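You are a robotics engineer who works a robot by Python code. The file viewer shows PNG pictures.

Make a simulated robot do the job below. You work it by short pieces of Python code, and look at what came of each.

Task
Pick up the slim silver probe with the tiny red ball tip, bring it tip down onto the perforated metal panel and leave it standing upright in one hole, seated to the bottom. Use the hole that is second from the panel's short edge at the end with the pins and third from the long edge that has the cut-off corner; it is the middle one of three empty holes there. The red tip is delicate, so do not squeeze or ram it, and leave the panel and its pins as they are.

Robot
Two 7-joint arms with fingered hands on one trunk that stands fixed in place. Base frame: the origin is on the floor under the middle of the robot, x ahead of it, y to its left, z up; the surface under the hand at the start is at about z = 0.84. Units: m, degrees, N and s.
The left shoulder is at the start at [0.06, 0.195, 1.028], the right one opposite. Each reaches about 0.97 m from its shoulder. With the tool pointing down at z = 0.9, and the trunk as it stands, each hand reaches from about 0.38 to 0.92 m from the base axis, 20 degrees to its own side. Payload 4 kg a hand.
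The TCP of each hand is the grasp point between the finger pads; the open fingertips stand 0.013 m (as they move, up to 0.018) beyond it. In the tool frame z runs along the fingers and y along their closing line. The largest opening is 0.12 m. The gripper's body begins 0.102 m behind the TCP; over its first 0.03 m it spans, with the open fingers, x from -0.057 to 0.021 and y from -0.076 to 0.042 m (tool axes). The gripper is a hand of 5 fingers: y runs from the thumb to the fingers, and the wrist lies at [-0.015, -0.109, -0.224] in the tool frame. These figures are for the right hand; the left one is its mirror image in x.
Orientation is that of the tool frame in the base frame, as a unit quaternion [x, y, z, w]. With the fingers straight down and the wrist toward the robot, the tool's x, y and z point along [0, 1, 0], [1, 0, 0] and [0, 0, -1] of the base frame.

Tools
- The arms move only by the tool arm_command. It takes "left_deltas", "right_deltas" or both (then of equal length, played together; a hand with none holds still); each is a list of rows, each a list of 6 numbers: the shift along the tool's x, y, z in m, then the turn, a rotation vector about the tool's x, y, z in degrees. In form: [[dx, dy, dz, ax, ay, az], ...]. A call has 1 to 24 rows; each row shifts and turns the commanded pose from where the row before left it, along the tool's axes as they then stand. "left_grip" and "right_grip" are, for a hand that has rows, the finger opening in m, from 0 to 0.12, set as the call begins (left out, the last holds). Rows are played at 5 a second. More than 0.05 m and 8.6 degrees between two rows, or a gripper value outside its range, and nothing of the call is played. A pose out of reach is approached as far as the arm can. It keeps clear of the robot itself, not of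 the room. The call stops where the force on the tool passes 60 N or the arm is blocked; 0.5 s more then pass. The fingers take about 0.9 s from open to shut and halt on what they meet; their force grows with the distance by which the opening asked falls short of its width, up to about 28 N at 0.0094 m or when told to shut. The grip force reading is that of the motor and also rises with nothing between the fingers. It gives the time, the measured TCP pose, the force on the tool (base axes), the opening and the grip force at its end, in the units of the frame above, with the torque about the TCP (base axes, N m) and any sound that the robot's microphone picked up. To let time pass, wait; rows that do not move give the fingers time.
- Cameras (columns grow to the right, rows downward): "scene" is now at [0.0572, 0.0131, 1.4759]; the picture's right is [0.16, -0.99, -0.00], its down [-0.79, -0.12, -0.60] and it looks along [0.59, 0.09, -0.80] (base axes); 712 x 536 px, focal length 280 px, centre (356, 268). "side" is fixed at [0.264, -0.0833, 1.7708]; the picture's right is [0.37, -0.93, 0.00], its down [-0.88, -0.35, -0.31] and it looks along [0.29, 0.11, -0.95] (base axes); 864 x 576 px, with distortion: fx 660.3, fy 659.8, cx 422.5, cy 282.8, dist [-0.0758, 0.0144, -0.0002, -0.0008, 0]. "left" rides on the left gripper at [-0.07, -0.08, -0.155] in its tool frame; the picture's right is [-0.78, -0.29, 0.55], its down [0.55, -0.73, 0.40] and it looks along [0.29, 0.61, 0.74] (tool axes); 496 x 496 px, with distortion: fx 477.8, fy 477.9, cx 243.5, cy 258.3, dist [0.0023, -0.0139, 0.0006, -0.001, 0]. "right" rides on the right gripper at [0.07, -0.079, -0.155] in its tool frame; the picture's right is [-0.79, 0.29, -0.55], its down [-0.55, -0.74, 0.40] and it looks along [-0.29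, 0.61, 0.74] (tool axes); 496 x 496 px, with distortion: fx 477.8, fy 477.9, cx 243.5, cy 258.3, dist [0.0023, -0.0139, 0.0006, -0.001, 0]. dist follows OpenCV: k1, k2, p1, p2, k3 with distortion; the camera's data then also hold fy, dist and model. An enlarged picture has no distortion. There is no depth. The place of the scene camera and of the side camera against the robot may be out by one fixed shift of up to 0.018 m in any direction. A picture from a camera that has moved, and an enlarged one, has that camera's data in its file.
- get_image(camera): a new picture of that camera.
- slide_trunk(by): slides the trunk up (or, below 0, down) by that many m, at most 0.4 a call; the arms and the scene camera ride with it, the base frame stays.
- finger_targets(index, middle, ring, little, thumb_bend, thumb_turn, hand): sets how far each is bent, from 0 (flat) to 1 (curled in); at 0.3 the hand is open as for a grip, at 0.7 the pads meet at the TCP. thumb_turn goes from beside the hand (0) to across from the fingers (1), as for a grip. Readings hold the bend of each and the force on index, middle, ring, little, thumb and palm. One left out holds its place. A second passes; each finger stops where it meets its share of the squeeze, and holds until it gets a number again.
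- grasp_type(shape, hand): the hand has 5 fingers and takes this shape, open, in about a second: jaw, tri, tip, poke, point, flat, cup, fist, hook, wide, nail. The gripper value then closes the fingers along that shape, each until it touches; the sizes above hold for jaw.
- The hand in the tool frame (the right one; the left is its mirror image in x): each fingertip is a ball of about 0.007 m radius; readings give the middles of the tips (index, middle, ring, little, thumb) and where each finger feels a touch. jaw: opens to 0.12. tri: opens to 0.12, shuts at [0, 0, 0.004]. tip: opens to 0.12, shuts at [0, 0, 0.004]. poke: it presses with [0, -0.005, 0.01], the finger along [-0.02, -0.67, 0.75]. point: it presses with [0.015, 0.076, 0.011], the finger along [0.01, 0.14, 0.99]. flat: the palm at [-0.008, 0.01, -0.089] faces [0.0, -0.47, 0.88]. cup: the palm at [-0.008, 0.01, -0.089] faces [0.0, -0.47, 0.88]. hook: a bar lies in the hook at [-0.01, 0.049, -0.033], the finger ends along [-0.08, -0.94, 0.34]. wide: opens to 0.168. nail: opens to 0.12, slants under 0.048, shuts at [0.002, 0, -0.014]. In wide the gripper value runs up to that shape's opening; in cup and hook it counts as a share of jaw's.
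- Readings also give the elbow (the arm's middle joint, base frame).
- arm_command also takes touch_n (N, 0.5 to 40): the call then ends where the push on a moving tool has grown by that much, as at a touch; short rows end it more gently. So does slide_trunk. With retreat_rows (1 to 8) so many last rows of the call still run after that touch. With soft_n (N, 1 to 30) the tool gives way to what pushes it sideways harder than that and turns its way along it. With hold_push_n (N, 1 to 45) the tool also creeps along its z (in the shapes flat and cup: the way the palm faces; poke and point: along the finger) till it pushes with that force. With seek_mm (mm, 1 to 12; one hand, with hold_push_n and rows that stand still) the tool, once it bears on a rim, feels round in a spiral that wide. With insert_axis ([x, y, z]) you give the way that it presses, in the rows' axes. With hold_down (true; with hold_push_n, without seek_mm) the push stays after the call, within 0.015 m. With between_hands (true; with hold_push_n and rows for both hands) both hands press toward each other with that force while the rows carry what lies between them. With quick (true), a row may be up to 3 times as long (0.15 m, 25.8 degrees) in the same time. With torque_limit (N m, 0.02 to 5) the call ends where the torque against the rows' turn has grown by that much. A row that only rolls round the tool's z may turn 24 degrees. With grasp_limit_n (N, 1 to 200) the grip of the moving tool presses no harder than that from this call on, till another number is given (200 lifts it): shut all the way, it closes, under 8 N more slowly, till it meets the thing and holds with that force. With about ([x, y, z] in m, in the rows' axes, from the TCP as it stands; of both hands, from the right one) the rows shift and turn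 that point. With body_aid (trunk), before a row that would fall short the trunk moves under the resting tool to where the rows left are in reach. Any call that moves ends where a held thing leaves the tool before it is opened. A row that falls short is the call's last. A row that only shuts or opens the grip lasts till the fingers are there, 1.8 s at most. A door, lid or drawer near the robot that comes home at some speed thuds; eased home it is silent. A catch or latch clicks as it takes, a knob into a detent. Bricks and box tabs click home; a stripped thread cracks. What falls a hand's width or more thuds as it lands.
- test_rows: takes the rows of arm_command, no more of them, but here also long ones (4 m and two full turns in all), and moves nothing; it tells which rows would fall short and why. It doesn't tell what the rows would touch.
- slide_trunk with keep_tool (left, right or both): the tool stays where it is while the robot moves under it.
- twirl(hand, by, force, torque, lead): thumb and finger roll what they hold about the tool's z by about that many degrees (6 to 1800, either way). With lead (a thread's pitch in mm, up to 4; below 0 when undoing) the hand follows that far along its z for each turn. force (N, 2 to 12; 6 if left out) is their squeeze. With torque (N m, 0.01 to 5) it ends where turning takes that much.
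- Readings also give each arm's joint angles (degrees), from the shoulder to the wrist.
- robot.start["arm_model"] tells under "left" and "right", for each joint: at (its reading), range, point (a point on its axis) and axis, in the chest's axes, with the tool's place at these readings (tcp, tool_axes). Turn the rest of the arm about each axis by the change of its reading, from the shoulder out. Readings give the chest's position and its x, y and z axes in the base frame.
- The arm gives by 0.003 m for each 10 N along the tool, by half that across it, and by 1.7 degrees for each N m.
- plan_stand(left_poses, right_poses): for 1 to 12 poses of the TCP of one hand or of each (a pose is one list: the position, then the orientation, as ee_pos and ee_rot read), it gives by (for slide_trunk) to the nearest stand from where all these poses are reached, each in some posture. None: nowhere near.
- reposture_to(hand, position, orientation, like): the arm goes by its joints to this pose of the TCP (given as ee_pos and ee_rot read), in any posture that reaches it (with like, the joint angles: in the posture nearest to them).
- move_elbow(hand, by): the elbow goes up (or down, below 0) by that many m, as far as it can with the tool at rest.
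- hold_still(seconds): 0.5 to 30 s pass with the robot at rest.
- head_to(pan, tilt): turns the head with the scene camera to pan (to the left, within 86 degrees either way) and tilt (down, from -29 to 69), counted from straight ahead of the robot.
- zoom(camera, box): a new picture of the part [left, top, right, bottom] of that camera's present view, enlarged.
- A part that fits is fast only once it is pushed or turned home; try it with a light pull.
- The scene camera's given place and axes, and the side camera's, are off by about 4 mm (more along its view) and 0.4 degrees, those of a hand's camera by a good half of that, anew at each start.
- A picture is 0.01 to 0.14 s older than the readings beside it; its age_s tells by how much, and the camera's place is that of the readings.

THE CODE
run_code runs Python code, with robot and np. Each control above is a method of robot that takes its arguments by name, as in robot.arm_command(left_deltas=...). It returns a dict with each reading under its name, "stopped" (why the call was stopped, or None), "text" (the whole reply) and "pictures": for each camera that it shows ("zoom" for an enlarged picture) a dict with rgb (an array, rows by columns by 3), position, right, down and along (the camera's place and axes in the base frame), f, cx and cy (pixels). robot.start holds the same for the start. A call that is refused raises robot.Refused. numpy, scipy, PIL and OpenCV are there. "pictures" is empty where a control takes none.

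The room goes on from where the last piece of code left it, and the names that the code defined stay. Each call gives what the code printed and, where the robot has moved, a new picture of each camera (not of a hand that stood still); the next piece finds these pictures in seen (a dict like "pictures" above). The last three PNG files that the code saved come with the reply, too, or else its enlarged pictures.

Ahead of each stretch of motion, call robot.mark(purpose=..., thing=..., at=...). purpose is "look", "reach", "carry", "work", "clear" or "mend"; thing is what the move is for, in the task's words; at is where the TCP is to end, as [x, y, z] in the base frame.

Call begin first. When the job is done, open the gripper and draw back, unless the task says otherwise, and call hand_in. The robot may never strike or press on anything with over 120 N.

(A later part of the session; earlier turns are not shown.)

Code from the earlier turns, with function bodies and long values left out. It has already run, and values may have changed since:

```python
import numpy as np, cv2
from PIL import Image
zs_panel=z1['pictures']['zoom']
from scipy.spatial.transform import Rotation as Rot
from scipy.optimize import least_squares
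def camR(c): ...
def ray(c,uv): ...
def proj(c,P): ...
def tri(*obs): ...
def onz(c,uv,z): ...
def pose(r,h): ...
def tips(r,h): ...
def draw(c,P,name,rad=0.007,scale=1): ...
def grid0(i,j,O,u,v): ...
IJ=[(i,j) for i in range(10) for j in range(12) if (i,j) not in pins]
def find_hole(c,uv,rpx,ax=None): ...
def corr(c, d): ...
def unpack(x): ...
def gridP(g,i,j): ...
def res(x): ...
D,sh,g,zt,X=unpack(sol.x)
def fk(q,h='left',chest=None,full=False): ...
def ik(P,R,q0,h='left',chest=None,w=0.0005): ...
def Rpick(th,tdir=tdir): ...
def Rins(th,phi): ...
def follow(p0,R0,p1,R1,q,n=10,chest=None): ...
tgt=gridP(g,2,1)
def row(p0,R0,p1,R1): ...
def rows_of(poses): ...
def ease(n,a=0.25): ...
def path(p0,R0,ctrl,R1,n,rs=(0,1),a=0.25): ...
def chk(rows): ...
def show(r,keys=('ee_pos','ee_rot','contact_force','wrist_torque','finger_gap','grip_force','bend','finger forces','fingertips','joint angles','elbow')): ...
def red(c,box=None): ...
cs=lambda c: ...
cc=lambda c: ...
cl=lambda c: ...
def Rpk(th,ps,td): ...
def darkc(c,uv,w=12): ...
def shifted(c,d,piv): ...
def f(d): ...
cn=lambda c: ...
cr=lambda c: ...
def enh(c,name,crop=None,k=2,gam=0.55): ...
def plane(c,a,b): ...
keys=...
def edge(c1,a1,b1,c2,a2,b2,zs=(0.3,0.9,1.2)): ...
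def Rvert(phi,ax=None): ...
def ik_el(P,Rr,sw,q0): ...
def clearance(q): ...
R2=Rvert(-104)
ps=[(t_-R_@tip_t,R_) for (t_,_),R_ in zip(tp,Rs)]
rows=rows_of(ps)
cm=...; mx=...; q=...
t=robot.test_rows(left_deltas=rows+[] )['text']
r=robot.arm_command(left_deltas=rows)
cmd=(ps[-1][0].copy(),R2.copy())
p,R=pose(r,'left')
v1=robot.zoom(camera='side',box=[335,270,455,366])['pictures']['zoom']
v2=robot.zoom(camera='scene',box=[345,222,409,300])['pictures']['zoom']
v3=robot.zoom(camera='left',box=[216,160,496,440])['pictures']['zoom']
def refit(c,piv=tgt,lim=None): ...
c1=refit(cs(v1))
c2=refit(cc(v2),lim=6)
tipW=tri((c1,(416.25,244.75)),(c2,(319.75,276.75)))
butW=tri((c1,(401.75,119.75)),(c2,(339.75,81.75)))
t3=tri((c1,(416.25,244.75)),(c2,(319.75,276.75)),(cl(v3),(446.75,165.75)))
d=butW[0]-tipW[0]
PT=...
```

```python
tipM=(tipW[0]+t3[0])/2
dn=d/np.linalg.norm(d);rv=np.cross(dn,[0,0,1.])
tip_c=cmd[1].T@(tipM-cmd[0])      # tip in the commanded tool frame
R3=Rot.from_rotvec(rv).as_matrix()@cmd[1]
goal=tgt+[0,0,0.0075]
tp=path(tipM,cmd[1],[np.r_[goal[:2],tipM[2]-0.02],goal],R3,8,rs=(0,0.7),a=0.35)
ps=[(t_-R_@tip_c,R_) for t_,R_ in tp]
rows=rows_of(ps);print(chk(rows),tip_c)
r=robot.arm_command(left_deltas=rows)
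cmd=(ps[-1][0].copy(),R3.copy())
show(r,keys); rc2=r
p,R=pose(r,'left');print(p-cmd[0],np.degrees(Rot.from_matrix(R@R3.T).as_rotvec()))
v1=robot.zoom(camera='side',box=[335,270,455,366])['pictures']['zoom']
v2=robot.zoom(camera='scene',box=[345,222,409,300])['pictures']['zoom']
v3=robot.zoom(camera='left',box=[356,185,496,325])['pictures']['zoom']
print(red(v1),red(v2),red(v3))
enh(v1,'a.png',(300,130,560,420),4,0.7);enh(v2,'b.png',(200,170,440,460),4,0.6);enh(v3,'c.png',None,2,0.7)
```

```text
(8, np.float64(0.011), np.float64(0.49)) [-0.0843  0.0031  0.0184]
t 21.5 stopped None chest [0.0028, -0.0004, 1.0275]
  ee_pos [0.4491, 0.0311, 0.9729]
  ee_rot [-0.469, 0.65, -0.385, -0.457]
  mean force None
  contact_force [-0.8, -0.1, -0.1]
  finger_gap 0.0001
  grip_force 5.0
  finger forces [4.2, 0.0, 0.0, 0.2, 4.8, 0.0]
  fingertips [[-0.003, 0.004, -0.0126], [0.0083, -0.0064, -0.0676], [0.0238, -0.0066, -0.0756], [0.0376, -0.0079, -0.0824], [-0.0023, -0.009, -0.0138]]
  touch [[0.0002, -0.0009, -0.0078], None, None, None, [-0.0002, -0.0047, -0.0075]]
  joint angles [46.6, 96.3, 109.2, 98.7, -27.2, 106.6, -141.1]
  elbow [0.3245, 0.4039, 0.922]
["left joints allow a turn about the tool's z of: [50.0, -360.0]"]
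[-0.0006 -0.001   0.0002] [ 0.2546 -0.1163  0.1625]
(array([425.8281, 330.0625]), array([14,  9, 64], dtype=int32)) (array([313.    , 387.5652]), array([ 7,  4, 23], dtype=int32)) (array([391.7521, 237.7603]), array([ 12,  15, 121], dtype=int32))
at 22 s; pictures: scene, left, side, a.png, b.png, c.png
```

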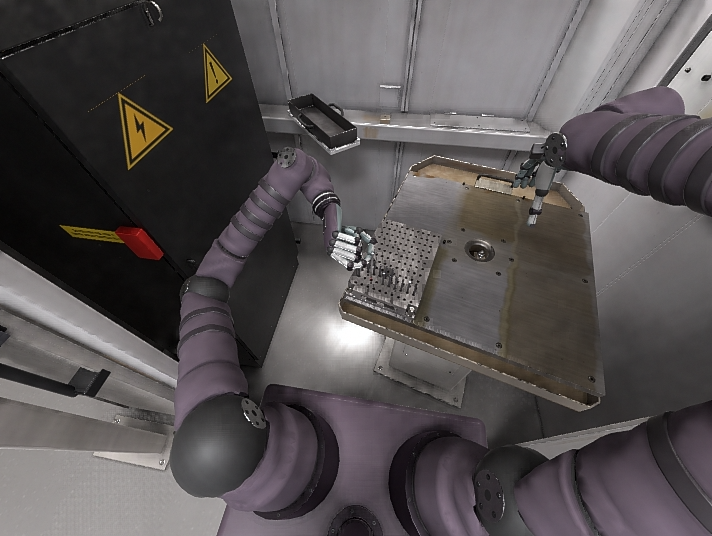

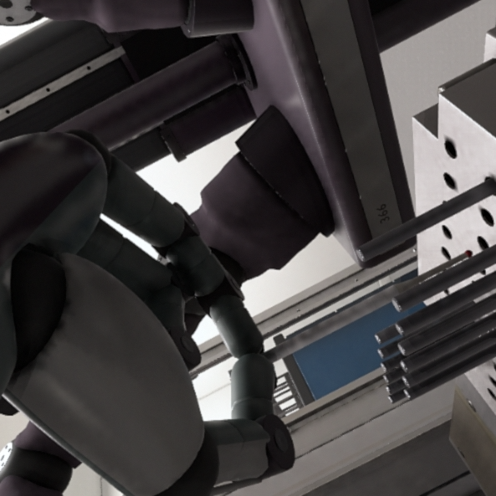

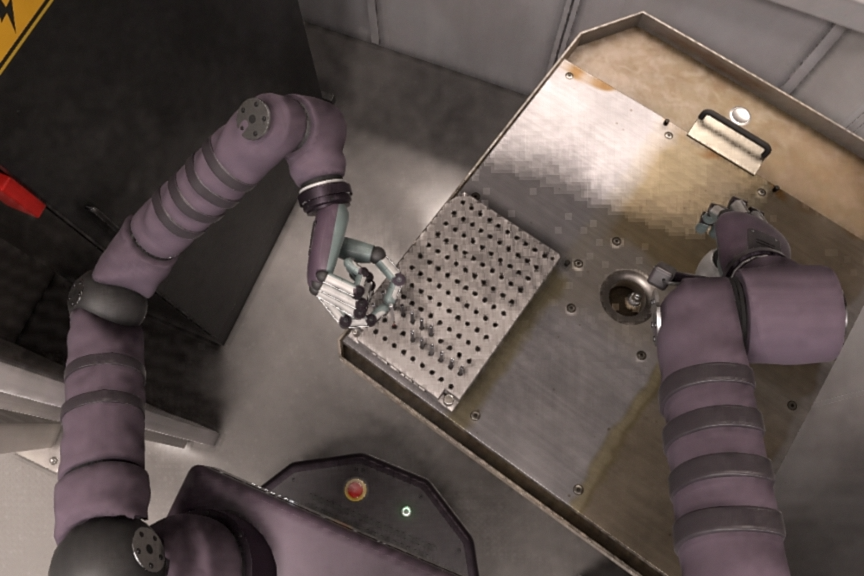

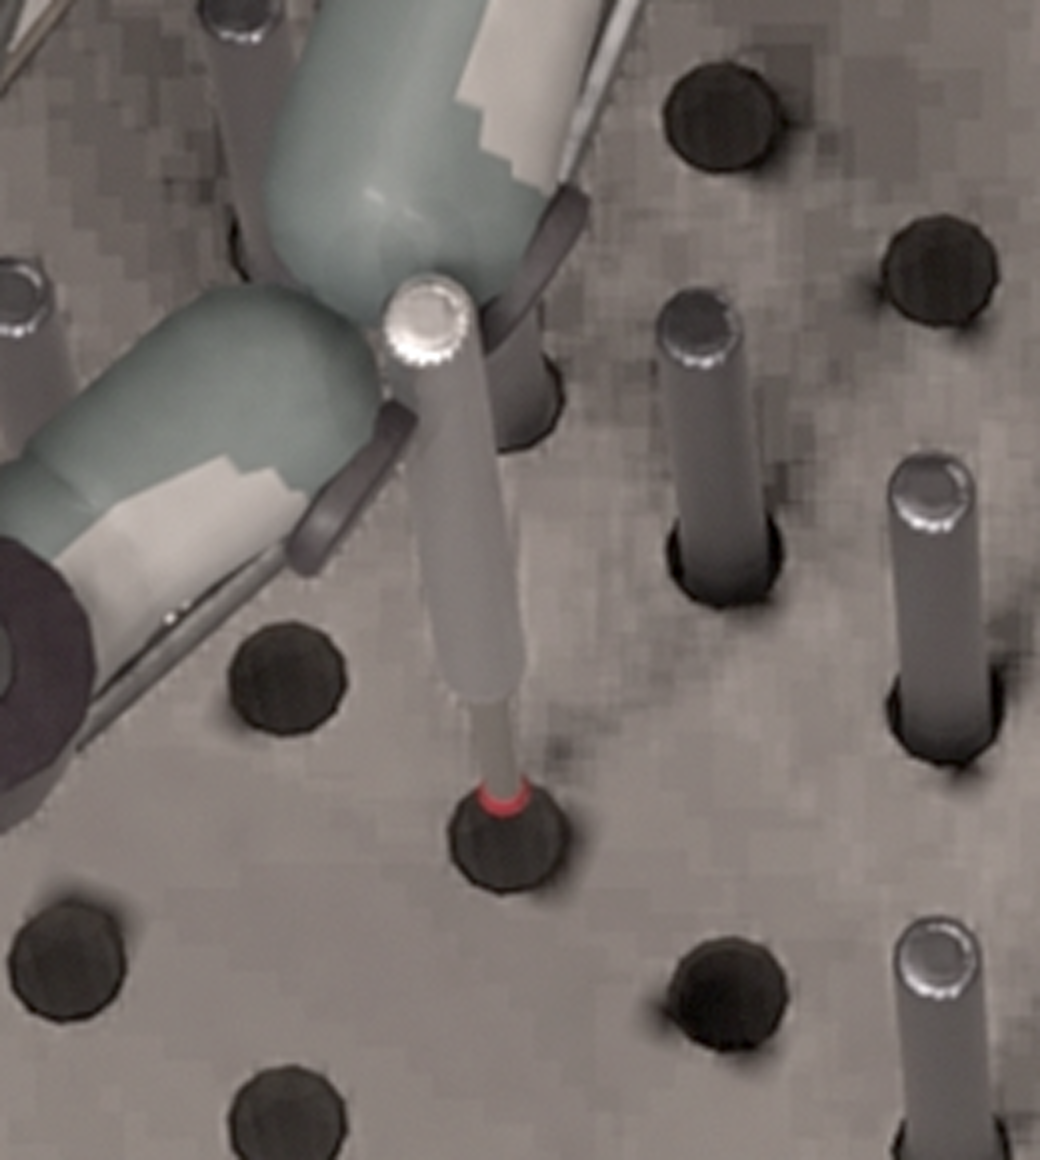

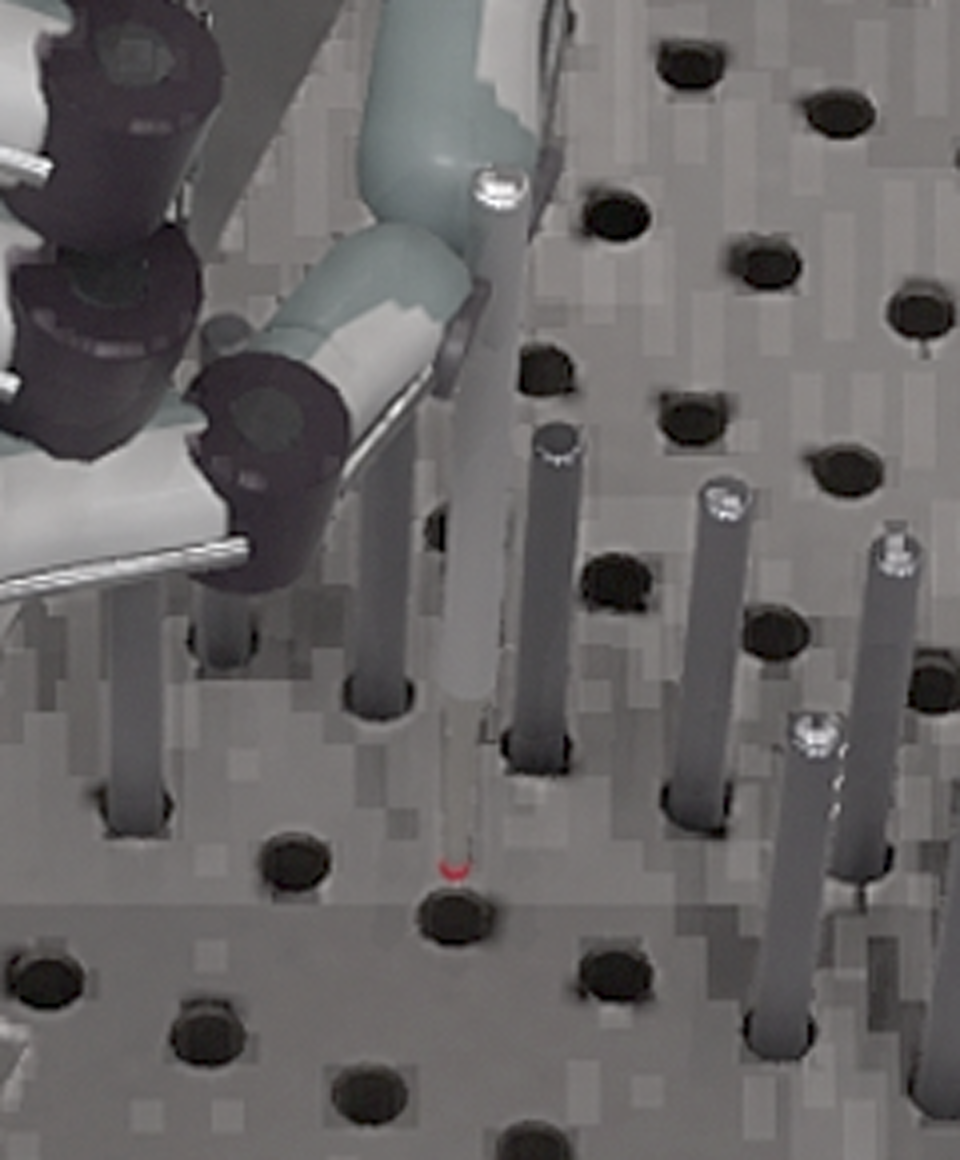

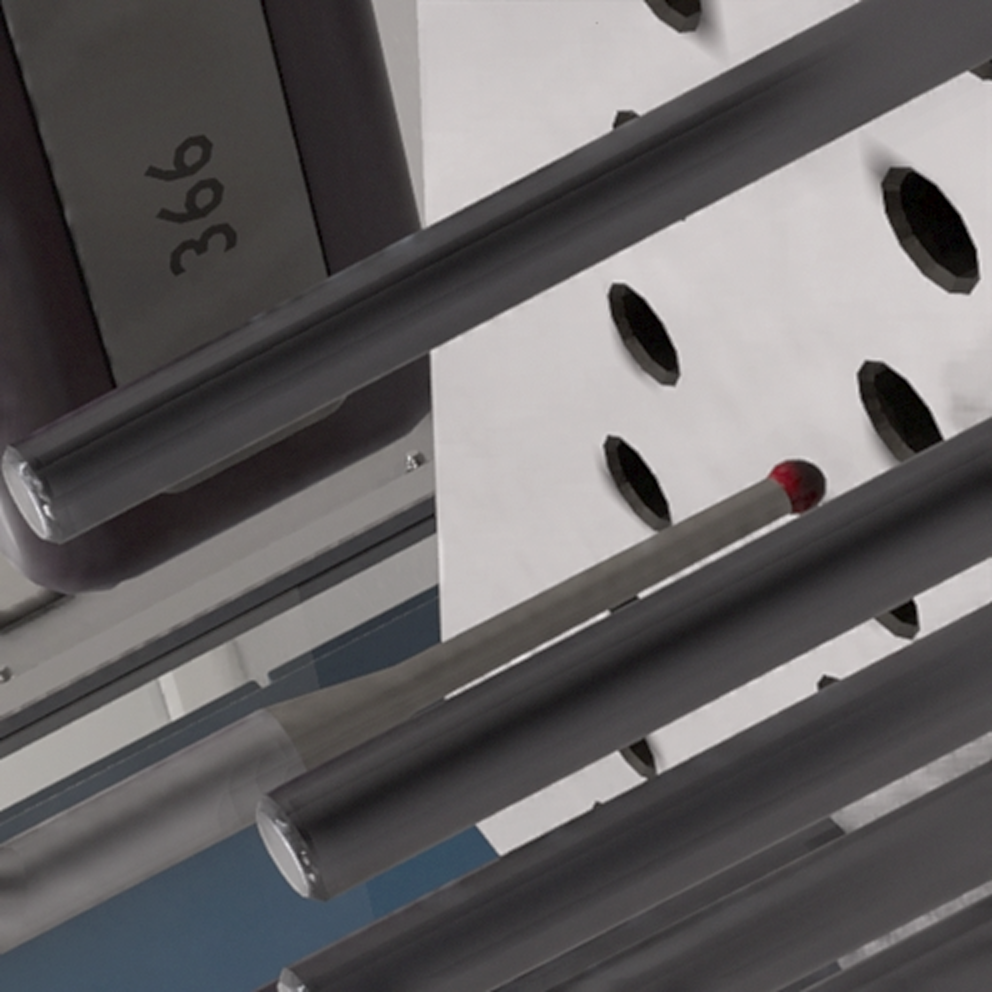

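```python
A=lambda u,v:np.array([(u+.5)/4-.5+300,(v+.5)/4-.5+130]);B=lambda u,v:np.array([(u+.5)/4-.5+200,(v+.5)/4-.5+170]);Cc=lambda u,v:np.array([(u+.5)/2-.5,(v+.5)/2-.5])
c1=refit(cs(v1));c2=refit(cc(v2),lim=6)
lo=[((0,0),None),((1,0),(643,334)),((2,0),(637,482)),((1,1),(929,230)),((2,1),(904,419))]
for ij,uv in lo: print(ij,proj(cl(v3),gridP(g,*ij))*2,uv)
def f(d): return np.r_[np.ravel([(proj(corr(cl(v3),d),gridP(g,*ij))[0]-Cc(*uv))/1.5 for ij,uv in lo if uv]),d[:3]/0.002,d[3:]/np.radians(0.3)]
s=least_squares(f,np.zeros(6),x_scale=0.001);c3=corr(cl(v3),s.x);print(s.x,s.fun.round(1))
print('hole',proj(c1,tgt),A(508,835),proj(c2,tgt),B(455,916))
e1=proj(c1,tgt)[0]-A(508,835);e2=proj(c2,tgt)[0]-B(455,916)
ta=tri((c1,A(504,794)+e1),(c2,B(454,865)+e2));tb=tri((c1,A(504,794)+e1),(c2,B(454,865)+e2),(c3,Cc(798,486)))
bu=tri((c1,A(428,318)),(c2,B(500,187)))
print(ta[0]-tgt,ta[1],tb[0]-tgt,tb[1],bu[0]-tgt,bu[1],np.linalg.norm(bu[0]-tb[0]))
T=tips(rc2,'left');print(T[[0,4]]-tgt)
# finger parts over the pins
parts={'thumb tip':(-0.0023,-0.009,-0.0138,.0078),'thumb mid':(-0.0015,-0.022,-0.017,.008),'thumb IP':(-0.001,-0.036,-0.02,.0095),'thumb prox':(-0.001,-0.037,-0.04,.009),'thumb MCP':(0,-0.038,-0.058,.013),'idx tip':(-0.003,0.004,-0.0126,.0075),'idx DIP':(-0.002,0.028,-0.016,.009),'idx PIP':(-0.005,0.046,-0.04,.01)}
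for k,v in parts.items():
    X=p+R@np.array(v[:3])-[0,0,0.037];print(k,X.round(4),'under side above pin tops',round(X[2]-v[3]-0.9255,4))
print('cam at end',p+R@[-0.07,-0.08,-0.155]-[0,0,0.037])
rim=[onz(cs(zs_panel),uv,0.845) for uv in [(165,385),(200,340),(440,38),(470,3)]];print(np.array(rim))
```

```text
refit 30 before [-0.24 -0.53] rms 0.8
refit 48 before [ 0.29 -0.13] rms 0.78
(0, 0) [[ 723.2772 -257.3418]] None
(1, 0) [[709.5009 -30.5092]] (643, 334)
(2, 0) [[697.5623 166.0656]] (637, 482)
(1, 1) [[989.9499 231.5835]] (929, 230)
(2, 1) [[956.9447 424.4803]] (904, 419)
[-0.0278  0.0184 -0.0444 -0.166  -0.0216 -0.113 ] [  1.7 -43.6   8.5 -39.9  -9.8  43.7  -0.5  34.8 -13.9   9.2 -22.2 -31.7  -4.1 -21.6]
hole [[426.4869 339.0159]] [426.625 338.375] [[313.2326 399.511 ]] [313.375 398.625]
[0.0006 0.0003 0.0073] [0.0001, 0.0001] [-0.0002  0.0021  0.0055] [0.002, 0.0023, 0.0043] [ 0.0008 -0.      0.1047] [0.0, 0.0] 0.09917140702663428
[[-0.0057  0.0075  0.0942]
 [ 0.007   0.005   0.0962]]
thumb tip [0.4613 0.0422 0.9383] under side above pin tops 0.005
thumb mid [0.4744 0.0415 0.9409] under side above pin tops 0.0074
thumb IP [0.4885 0.0405 0.9432] under side above pin tops 0.0082
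thumb prox [0.4942 0.0588 0.949 ] under side above pin tops 0.0145
thumb MCP [0.4992 0.075  0.9552] under side above pin tops 0.0167
idx tip [0.4486 0.0446 0.9363] under side above pin tops 0.0033
idx DIP [0.4262 0.0539 0.9365] under side above pin tops 0.002
idx PIP [0.4149 0.0817 0.9392] under side above pin tops 0.0037
cam at end [0.5721 0.1722 0.919 ]
[[0.4129 0.1073 0.845 ]
 [0.4461 0.0991 0.845 ]
 [0.6873 0.0365 0.845 ]
 [0.7178 0.0274 0.845 ]]
at 22 s; pictures: none, as the robot has not moved
```

```python
lo=[((3,0),(643,334)),((4,0),(637,482)),((1,1),(929,230))]
for ij,uv in lo+[((2,1),None),((2,0),None)]: print(ij,proj(cl(v3),gridP(g,*ij))*2,uv)
pt=[((0,1),(32,492)),((0,2),(292,845))]
def f(d): return np.r_[np.ravel([(proj(corr(cl(v3),d),gridP(g,*ij))[0]-Cc(*uv))/1.0 for ij,uv in lo]),np.ravel([(proj(corr(cl(v3),d),gridP(g,*ij)+[0,0,0.046])[0]-Cc(*uv))/3 for ij,uv in pt]),d[:3]/0.002,d[3:]/np.radians(0.4)]
s=least_squares(f,np.zeros(6),x_scale=0.001);c3=corr(cl(v3),s.x);print(s.x,s.fun.round(1),proj(c3,tgt)*2)
tb=tri((c1,A(504,794)+e1),(c2,B(454,865)+e2),(c3,Cc(798,486)));print(tb[0]-tgt,tb[1])
print('shaft dia',np.hypot(278-305,706-775)/2*np.linalg.norm(tb[0]+[0,0,.03]-c3['position'])/c3['f'])
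```

```text
(3, 0) [[687.1166 338.0582]] (643, 334)
(4, 0) [[677.9003 489.8085]] (637, 482)
(1, 1) [[989.9499 231.5835]] (929, 230)
(2, 1) [[956.9447 424.4803]] None
(2, 0) [[697.5623 166.0656]] None
[ 0.0026 -0.0003 -0.0021  0.0039  0.0033  0.0007] [-0.1 -0.4 -0.2  0.6  0.1 -0.2  0.3 -0.3  0.3  0.4  1.3 -0.1 -1.   0.6  0.5  0.1] [[900.8436 419.3787]]
[0.0009 0.0003 0.0066] [0.0002, 0.0002, 0.0001]
shaft dia 0.0040131675946668355
at 22 s; pictures: none, as the robot has not moved
```

```python
steps=np.array([1.2,2,2.8,3.5,4,4,4,3.7,3,2,1.3,0.9,0.6]+[0.5]*9)*1e-3
cor=np.array([-0.0008,-0.0003,0]);w=np.zeros(len(steps));w[:2]=[0.6,0.4]
rows=[[float(v) for v in cmd[1].T@(cor*wi+[0,0,-s_])]+[0,0,0] for s_,wi in zip(steps,w)]
print(len(rows),steps.sum())
robot.mark(purpose='carry',thing='probe',at=[float(v) for v in cmd[0]+cor-[0,0,0.0355]])
r=robot.arm_command(left_deltas=rows,touch_n=1.5)
show(r,keys); ri=r
p2,Rr2=pose(r,'left');print(p2-p)
v1=robot.zoom(camera='side',box=[335,270,455,366])['pictures']['zoom']
v2=robot.zoom(camera='scene',box=[345,222,409,300])['pictures']['zoom']
v3=robot.zoom(camera='left',box=[216,185,476,445])['pictures']['zoom']
enh(v1,'a.png',(300,130,560,420),4,0.7);enh(v2,'b.png',(200,170,440,460),4,0.6);enh(v3,'c.png',None,2,0.7)
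```

```text
22 0.037500000000000006
t 24.3 stopped stopped in row 11 (left hand): the force on the tool changed by as much as was asked; the commanded pose now lies on the row's line, as far along as the tool got chest [0.0028, -0.0003, 1.0279]
  ee_pos [0.4494, 0.0319, 0.944]
  ee_rot [-0.469, 0.651, -0.385, -0.456]
  mean force None
  contact_force [0.5, -0.7, -1.0]
  finger_gap 0.0001
  grip_force 5.0
  finger forces [4.1, 0.0, 0.0, 0.0, 5.5, 0.0]
  fingertips [[-0.003, 0.004, -0.0126], [0.0083, -0.0064, -0.0676], [0.0238, -0.0066, -0.0756], [0.0376, -0.0079, -0.0824], [-0.0003, -0.0096, -0.0144]]
  touch [[0.0001, -0.0015, -0.0076], None, None, None, [-0.0002, -0.0044, -0.0078]]
  joint angles [48.4, 96.3, 105.2, 99.2, -28.4, 105.8, -145.2]
  elbow [0.3214, 0.4084, 0.9184]
["left joints allow a turn about the tool's z of: [40.0, -360.0]", "stopped in row 11 (left hand): the force on the tool changed by as much as was asked; the commanded pose now lies on the row's line, as far along as the tool got"]
[ 0.0003  0.0008 -0.0289]
at 24 s; pictures: scene, left, side, a.png, b.png, c.png
```

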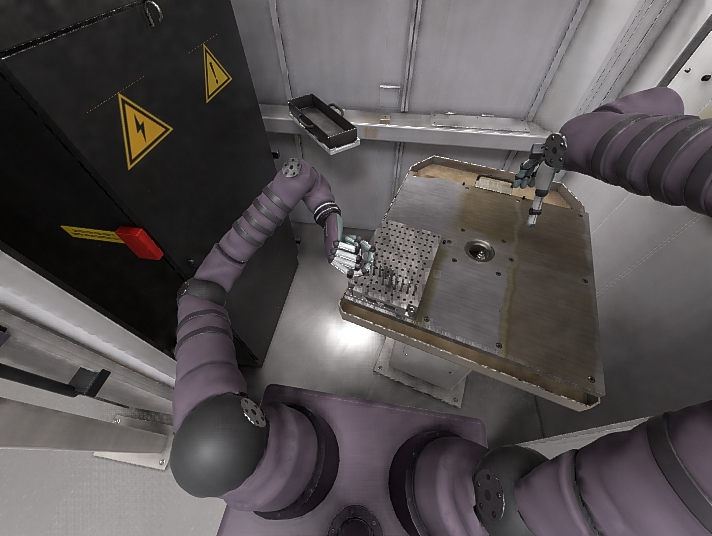

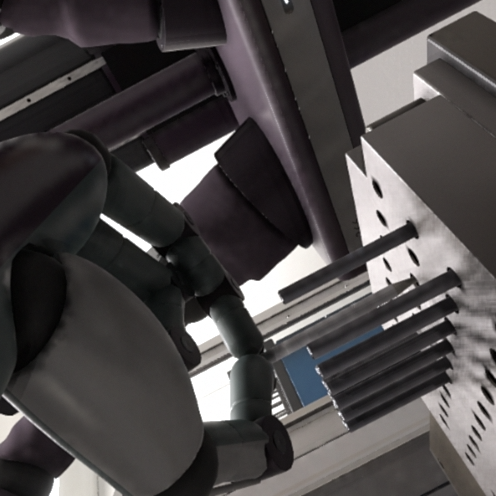

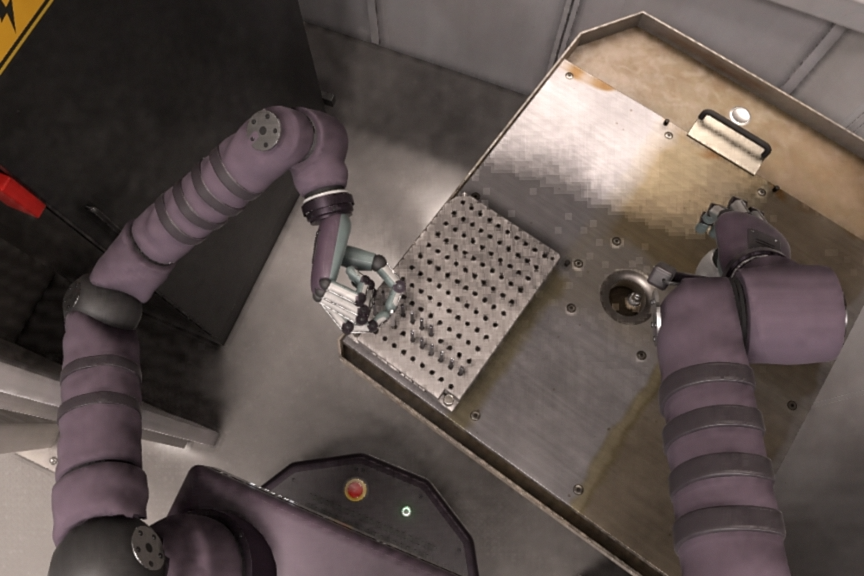

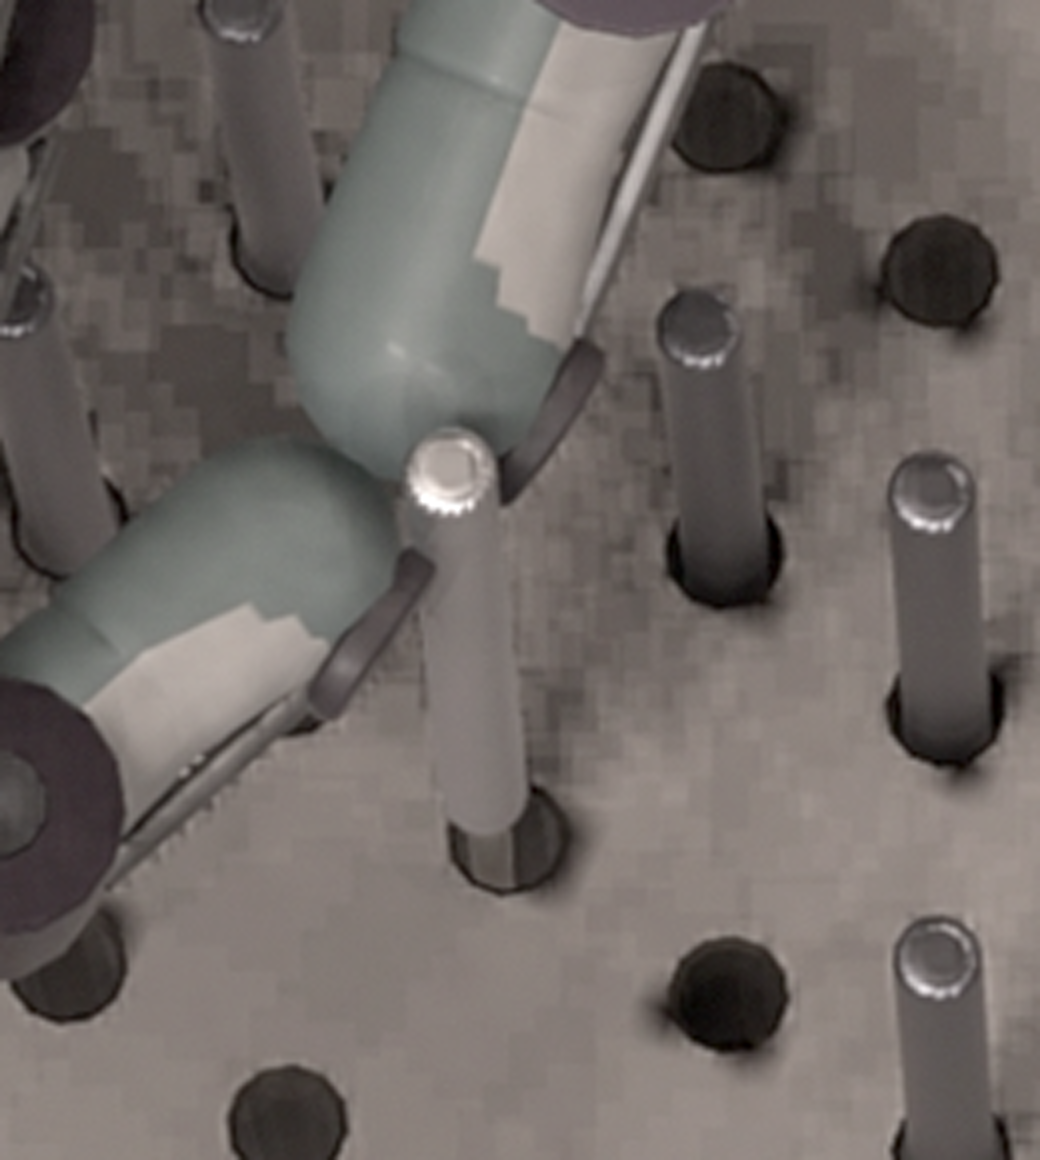

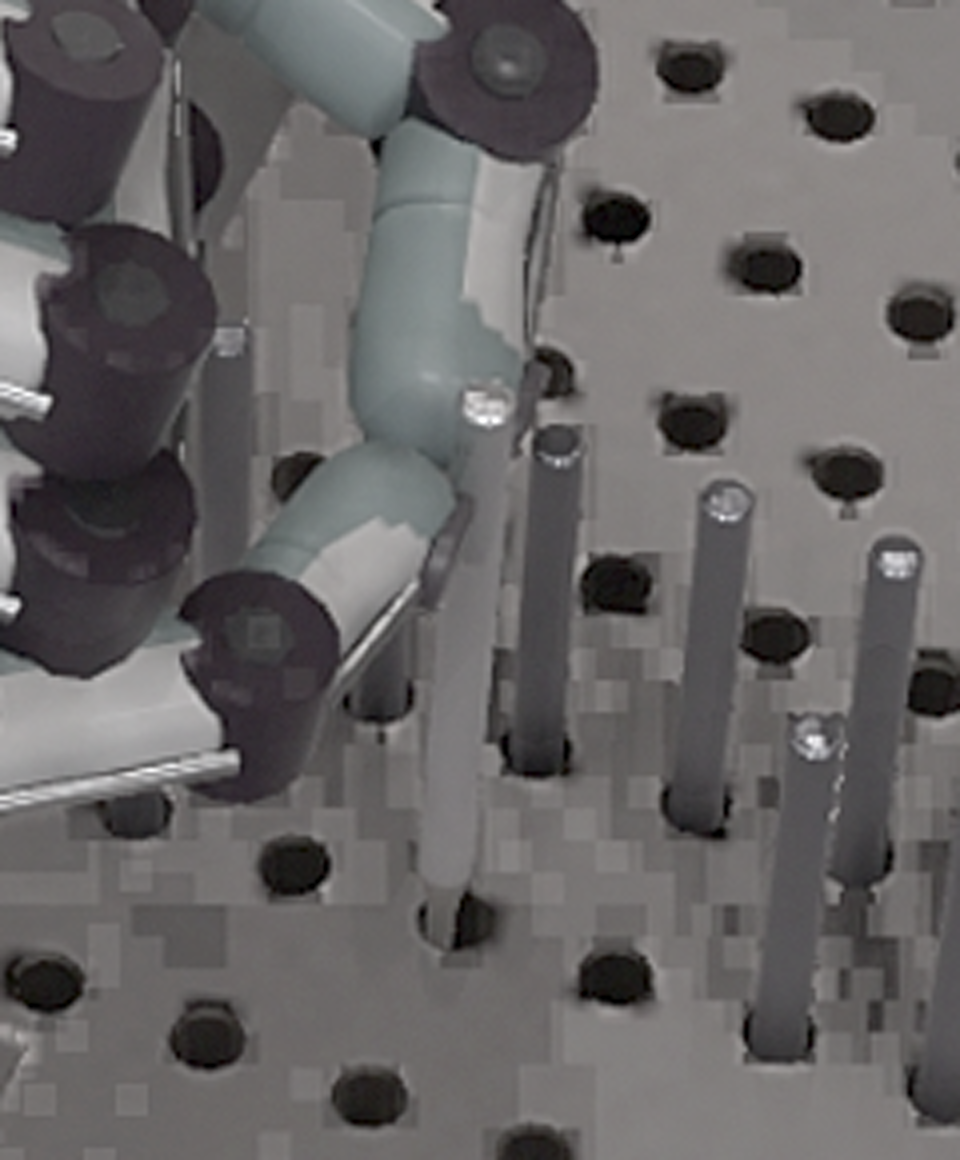

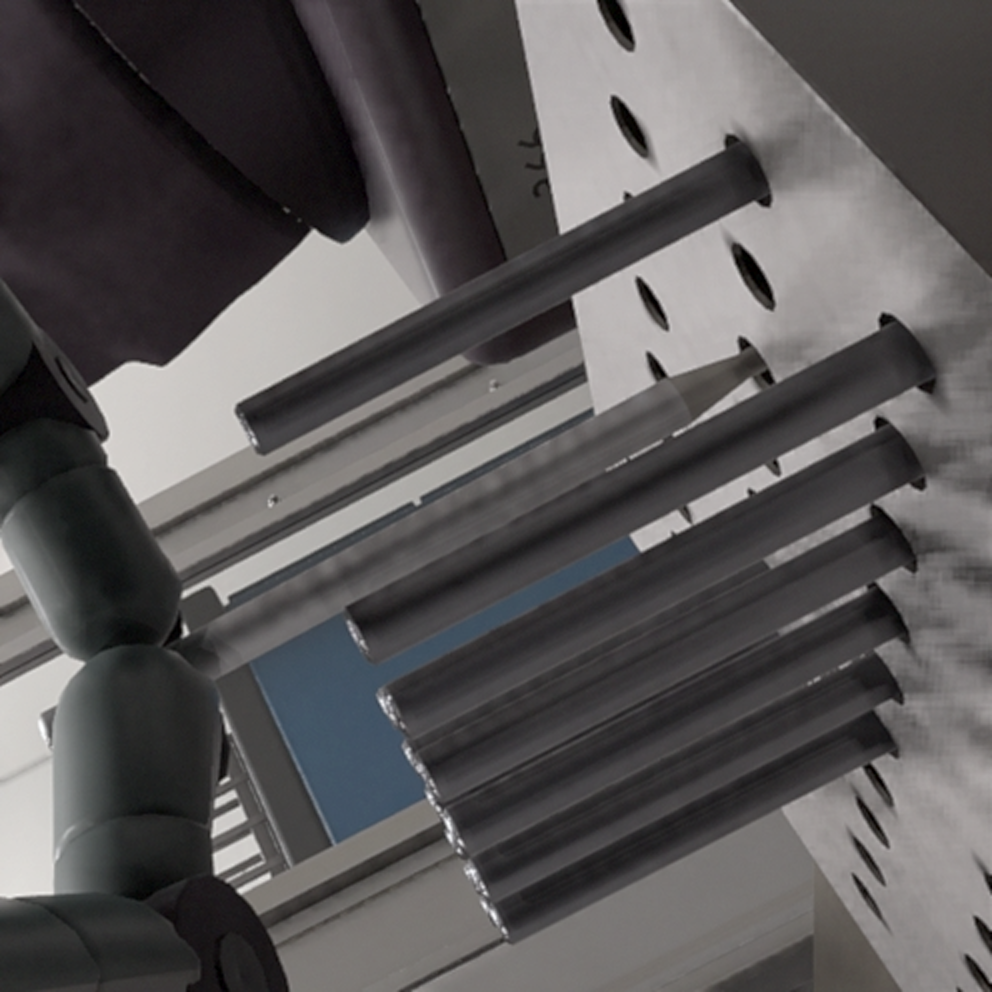

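```python
c1=refit(cs(v1));c2=refit(cc(v2),lim=6)
v4=robot.zoom(camera='left',box=[366,245,449,328])['pictures']['zoom']
lo=[((1,0),(617,20)),((2,0),(630,126)),((1,1),(754,276)),((4,0),(652,304))]
for ij in [(0,0),(1,0),(2,0),(3,0),(4,0),(5,0),(1,1),(2,1),(0,1),(0,2),(1,2)]: print(ij,(proj(corr(cl(v3),s.x),gridP(g,*ij))*2).round(0))
bu=tri((c1,A(451,470)),(c2,B(487,404)));print('butt',bu[0]-tgt,bu[1])
# hole depth from the side camera: far rim to bottom edge
zh2=robot.zoom(camera='side',box=[384,330,528,426])['pictures']['zoom']
ch_=refit(cs(zh2))
out=[]
for ij in [(9,0),(8,0),(7,0),(6,0)]:
    X=gridP(g,*ij);uv=proj(ch_,X)[0];k=10;w=22
    M=np.array([[k,0,-(uv[0]-w)*k],[0,k,-(uv[1]-w)*k]])
    im=cv2.warpAffine(np.clip(zh2['rgb'].astype(float)*4,0,255).astype(np.uint8),M,(2*w*k,2*w*k),flags=cv2.INTER_CUBIC)
    im2=im.copy()
    for dep,rad,col in [(0,.0035,(0,255,0)),(0.02,.0029,(255,0,0)),(0.025,.0029,(255,255,0)),(0.03,.0029,(0,200,255))]:
        a=np.linspace(0,2*np.pi,60);P_=X+np.c_[rad*np.cos(a),rad*np.sin(a),-dep+0*a]
        q_=(proj(ch_,P_)-uv+w)*k
        for u_ in q_: cv2.circle(im2,(int(u_[0]),int(u_[1])),1,col,-1)
    out.append(np.vstack([im,im2]))
Image.fromarray(np.hstack(out)).save('a.png');enh(v4,'b.png',None,2,0.7)
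```

```text
refit 29 before [-0.24 -0.53] rms 1.11
refit 49 before [ 0.28 -0.33] rms 1.1
(0, 0) [[632.  14.]]
(1, 0) [[645. 123.]]
(2, 0) [[657. 218.]]
(3, 0) [[668. 301.]]
(4, 0) [[677. 375.]]
(5, 0) [[685. 440.]]
(1, 1) [[771. 275.]]
(2, 1) [[775. 366.]]
(0, 1) [[767. 168.]]
(0, 2) [[928. 353.]]
(1, 2) [[920. 454.]]
butt [ 0.0005 -0.      0.0767] [0.0, 0.0]
refit 15 before [-0.34 -0.42] rms 0.52
at 24 s; pictures: a.png, b.png
```

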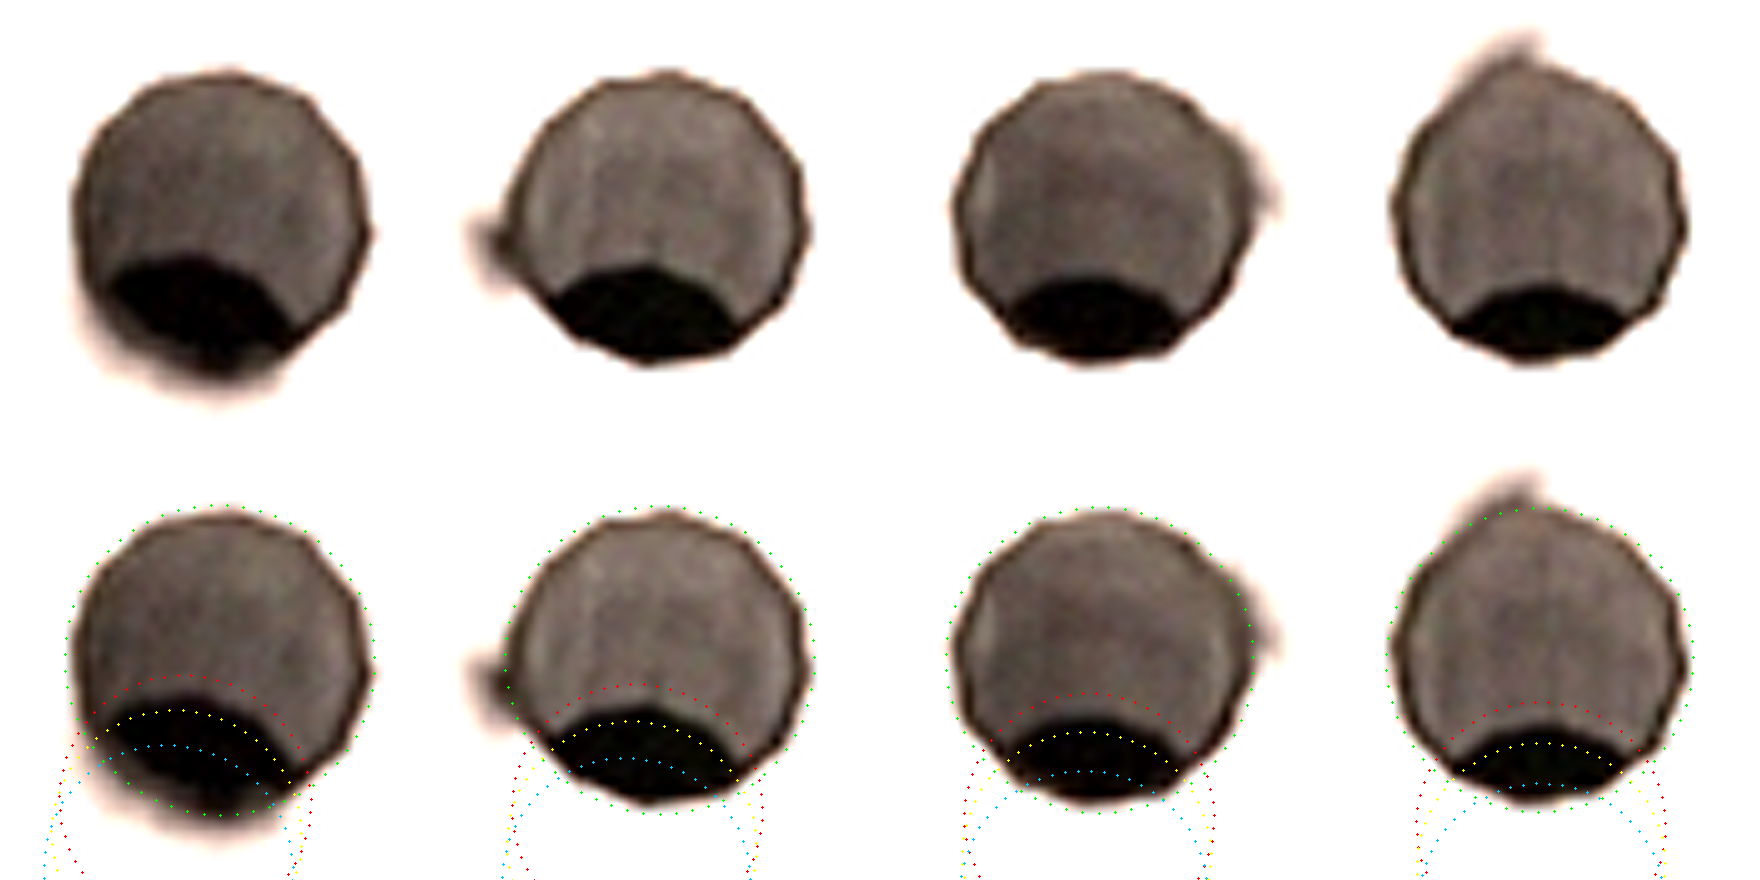

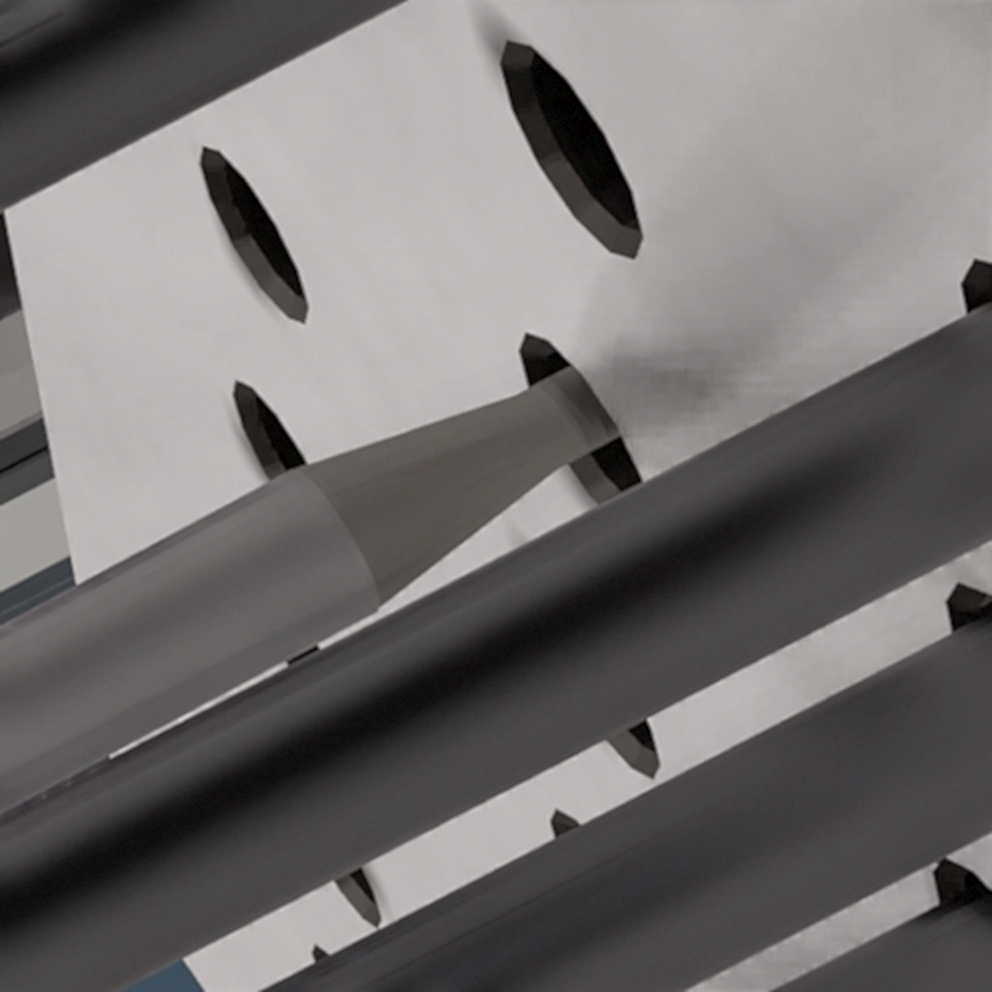

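```python
# shoulder near edge: before (known pose) and now
zs0=0.0066+0.0295
def sh_now(c,uv0,uv1,dz=-0.028):
    X0=onz(c,uv0,tgt[2]+zs0);X1=onz(c,uv1,tgt[2]+zs0+dz);return (X1-X0)[:2]*1000+np.array([0.87,0.21])
print('shoulder xy mm from side',sh_now(c1,A(480,703),A(487,833)),'from scene',sh_now(c2,B(466,698),B(446,888)))
def f(d): return np.r_[np.ravel([(proj(corr(cl(v4),d),gridP(g,*ij))[0]-Cc(*uv))/1.0 for ij,uv in [((1,1),(572,150)),((3,0),(254,235))]]),d[:3]/0.002,d[3:]/np.radians(0.4)]
s4=least_squares(f,np.zeros(6),x_scale=0.001);c4=corr(cl(v4),s4.x);print(s4.fun.round(1),proj(c4,tgt)*2)
o_,n_=plane(c4,Cc(340,538),Cc(590,405));print('left cam: hole centre to rod plane',(tgt-o_)@n_*1000,n_)
for nm,c,a,b in [('side',c1,A(451,470),A(491,880)),('scene',c2,B(487,404),B(441,940))]:
    o2_,n2_=plane(c,a,b);print(nm,(tgt-o2_)@n2_*1000,n2_)
rowsA=[];rhs=[]
for c,a,b in [(c4,Cc(340,538),Cc(590,405)),(c1,A(451,470),A(491,880)),(c2,B(487,404),B(441,940))]:
    o2_,n2_=plane(c,a,b);rowsA.append(n2_[:2]);rhs.append((o2_-tgt)@n2_)
print('rod at rim level',np.linalg.lstsq(np.array(rowsA),np.array(rhs),rcond=None)[0]*1000)
```

```text
shoulder xy mm from side [0.3365 0.8818] from scene [-0.365  0.876]
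[ 0.2 -0.  -0.2  0.   1.7 -0.  -1.   0.1 -0.2 -0.1] [[586.4075 436.1994]]
left cam: hole centre to rod plane 0.7958551780841985 [ 0.7481 -0.6635 -0.01  ]
side -1.1839891910083133 [-0.4701  0.8824  0.019 ]
scene -1.0563390169726363 [-0.0547  0.9984  0.0146]
rod at rim level [-0.1778  1.1084]
at 24 s; pictures: none, as the robot has not moved
```

```python
p,R=pose(ri,'left');Rc=cmd[1]
ball=tgt+np.array([-0.0004,0.0014,-0.0215])
shift=np.array([-0.00105,0.0027,0]);rv=np.cross([0,0,1.],shift)/0.0885
ps=[(p,Rc)]
for s_ in (0.3,0.75,1.0):
    Rm=Rot.from_rotvec(rv*s_).as_matrix();ps.append((ball+Rm@(p-ball),Rm@Rc))
rows=rows_of(ps);print(np.array(rows))
robot.mark(purpose='carry',thing='probe',at=[float(v) for v in ps[-1][0]])
r=robot.arm_command(left_deltas=rows,touch_n=2.0)
show(r,keys);cmd=ps[-1]
v1=robot.zoom(camera='side',box=[335,270,455,366])['pictures']['zoom']
v2=robot.zoom(camera='scene',box=[345,222,409,300])['pictures']['zoom']
v4=robot.zoom(camera='left',box=[366,245,449,328])['pictures']['zoom']
enh(v1,'a.png',(300,130,560,420),4,0.7);enh(v2,'b.png',(200,170,440,460),4,0.6);enh(v4,'c.png',None,2,0.7)
```

```text
[[-0.0001  0.0005 -0.0007  0.1255  0.45    0.3136]
 [-0.0002  0.0008 -0.001   0.1882  0.675   0.4704]
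 [-0.0001  0.0004 -0.0006  0.1046  0.375   0.2613]]
t 25.5 stopped None chest [0.0027, -0.0003, 1.0279]
  ee_pos [0.4471, 0.0352, 0.9442]
  ee_rot [-0.459, 0.646, -0.399, -0.462]
  mean force None
  contact_force [0.0, -0.2, 0.9]
  finger_gap 0.0001
  grip_force 5.1
  finger forces [3.4, 0.0, 0.0, 0.0, 5.1, 0.0]
  fingertips [[-0.003, 0.004, -0.0126], [0.0083, -0.0064, -0.0676], [0.0238, -0.0066, -0.0756], [0.0376, -0.0079, -0.0824], [-0.0007, -0.0099, -0.0141]]
  touch [[-0.0027, 0.0005, -0.0089], None, None, None, [-0.0004, -0.0047, -0.0082]]
  joint angles [49.5, 97.2, 105.6, 99.9, -28.4, 105.8, -146.8]
  elbow [0.3125, 0.4115, 0.9122]
["left joints allow a turn about the tool's z of: [40.0, -360.0]"]
at 25 s; pictures: scene, left, side, a.png, b.png, c.png
```

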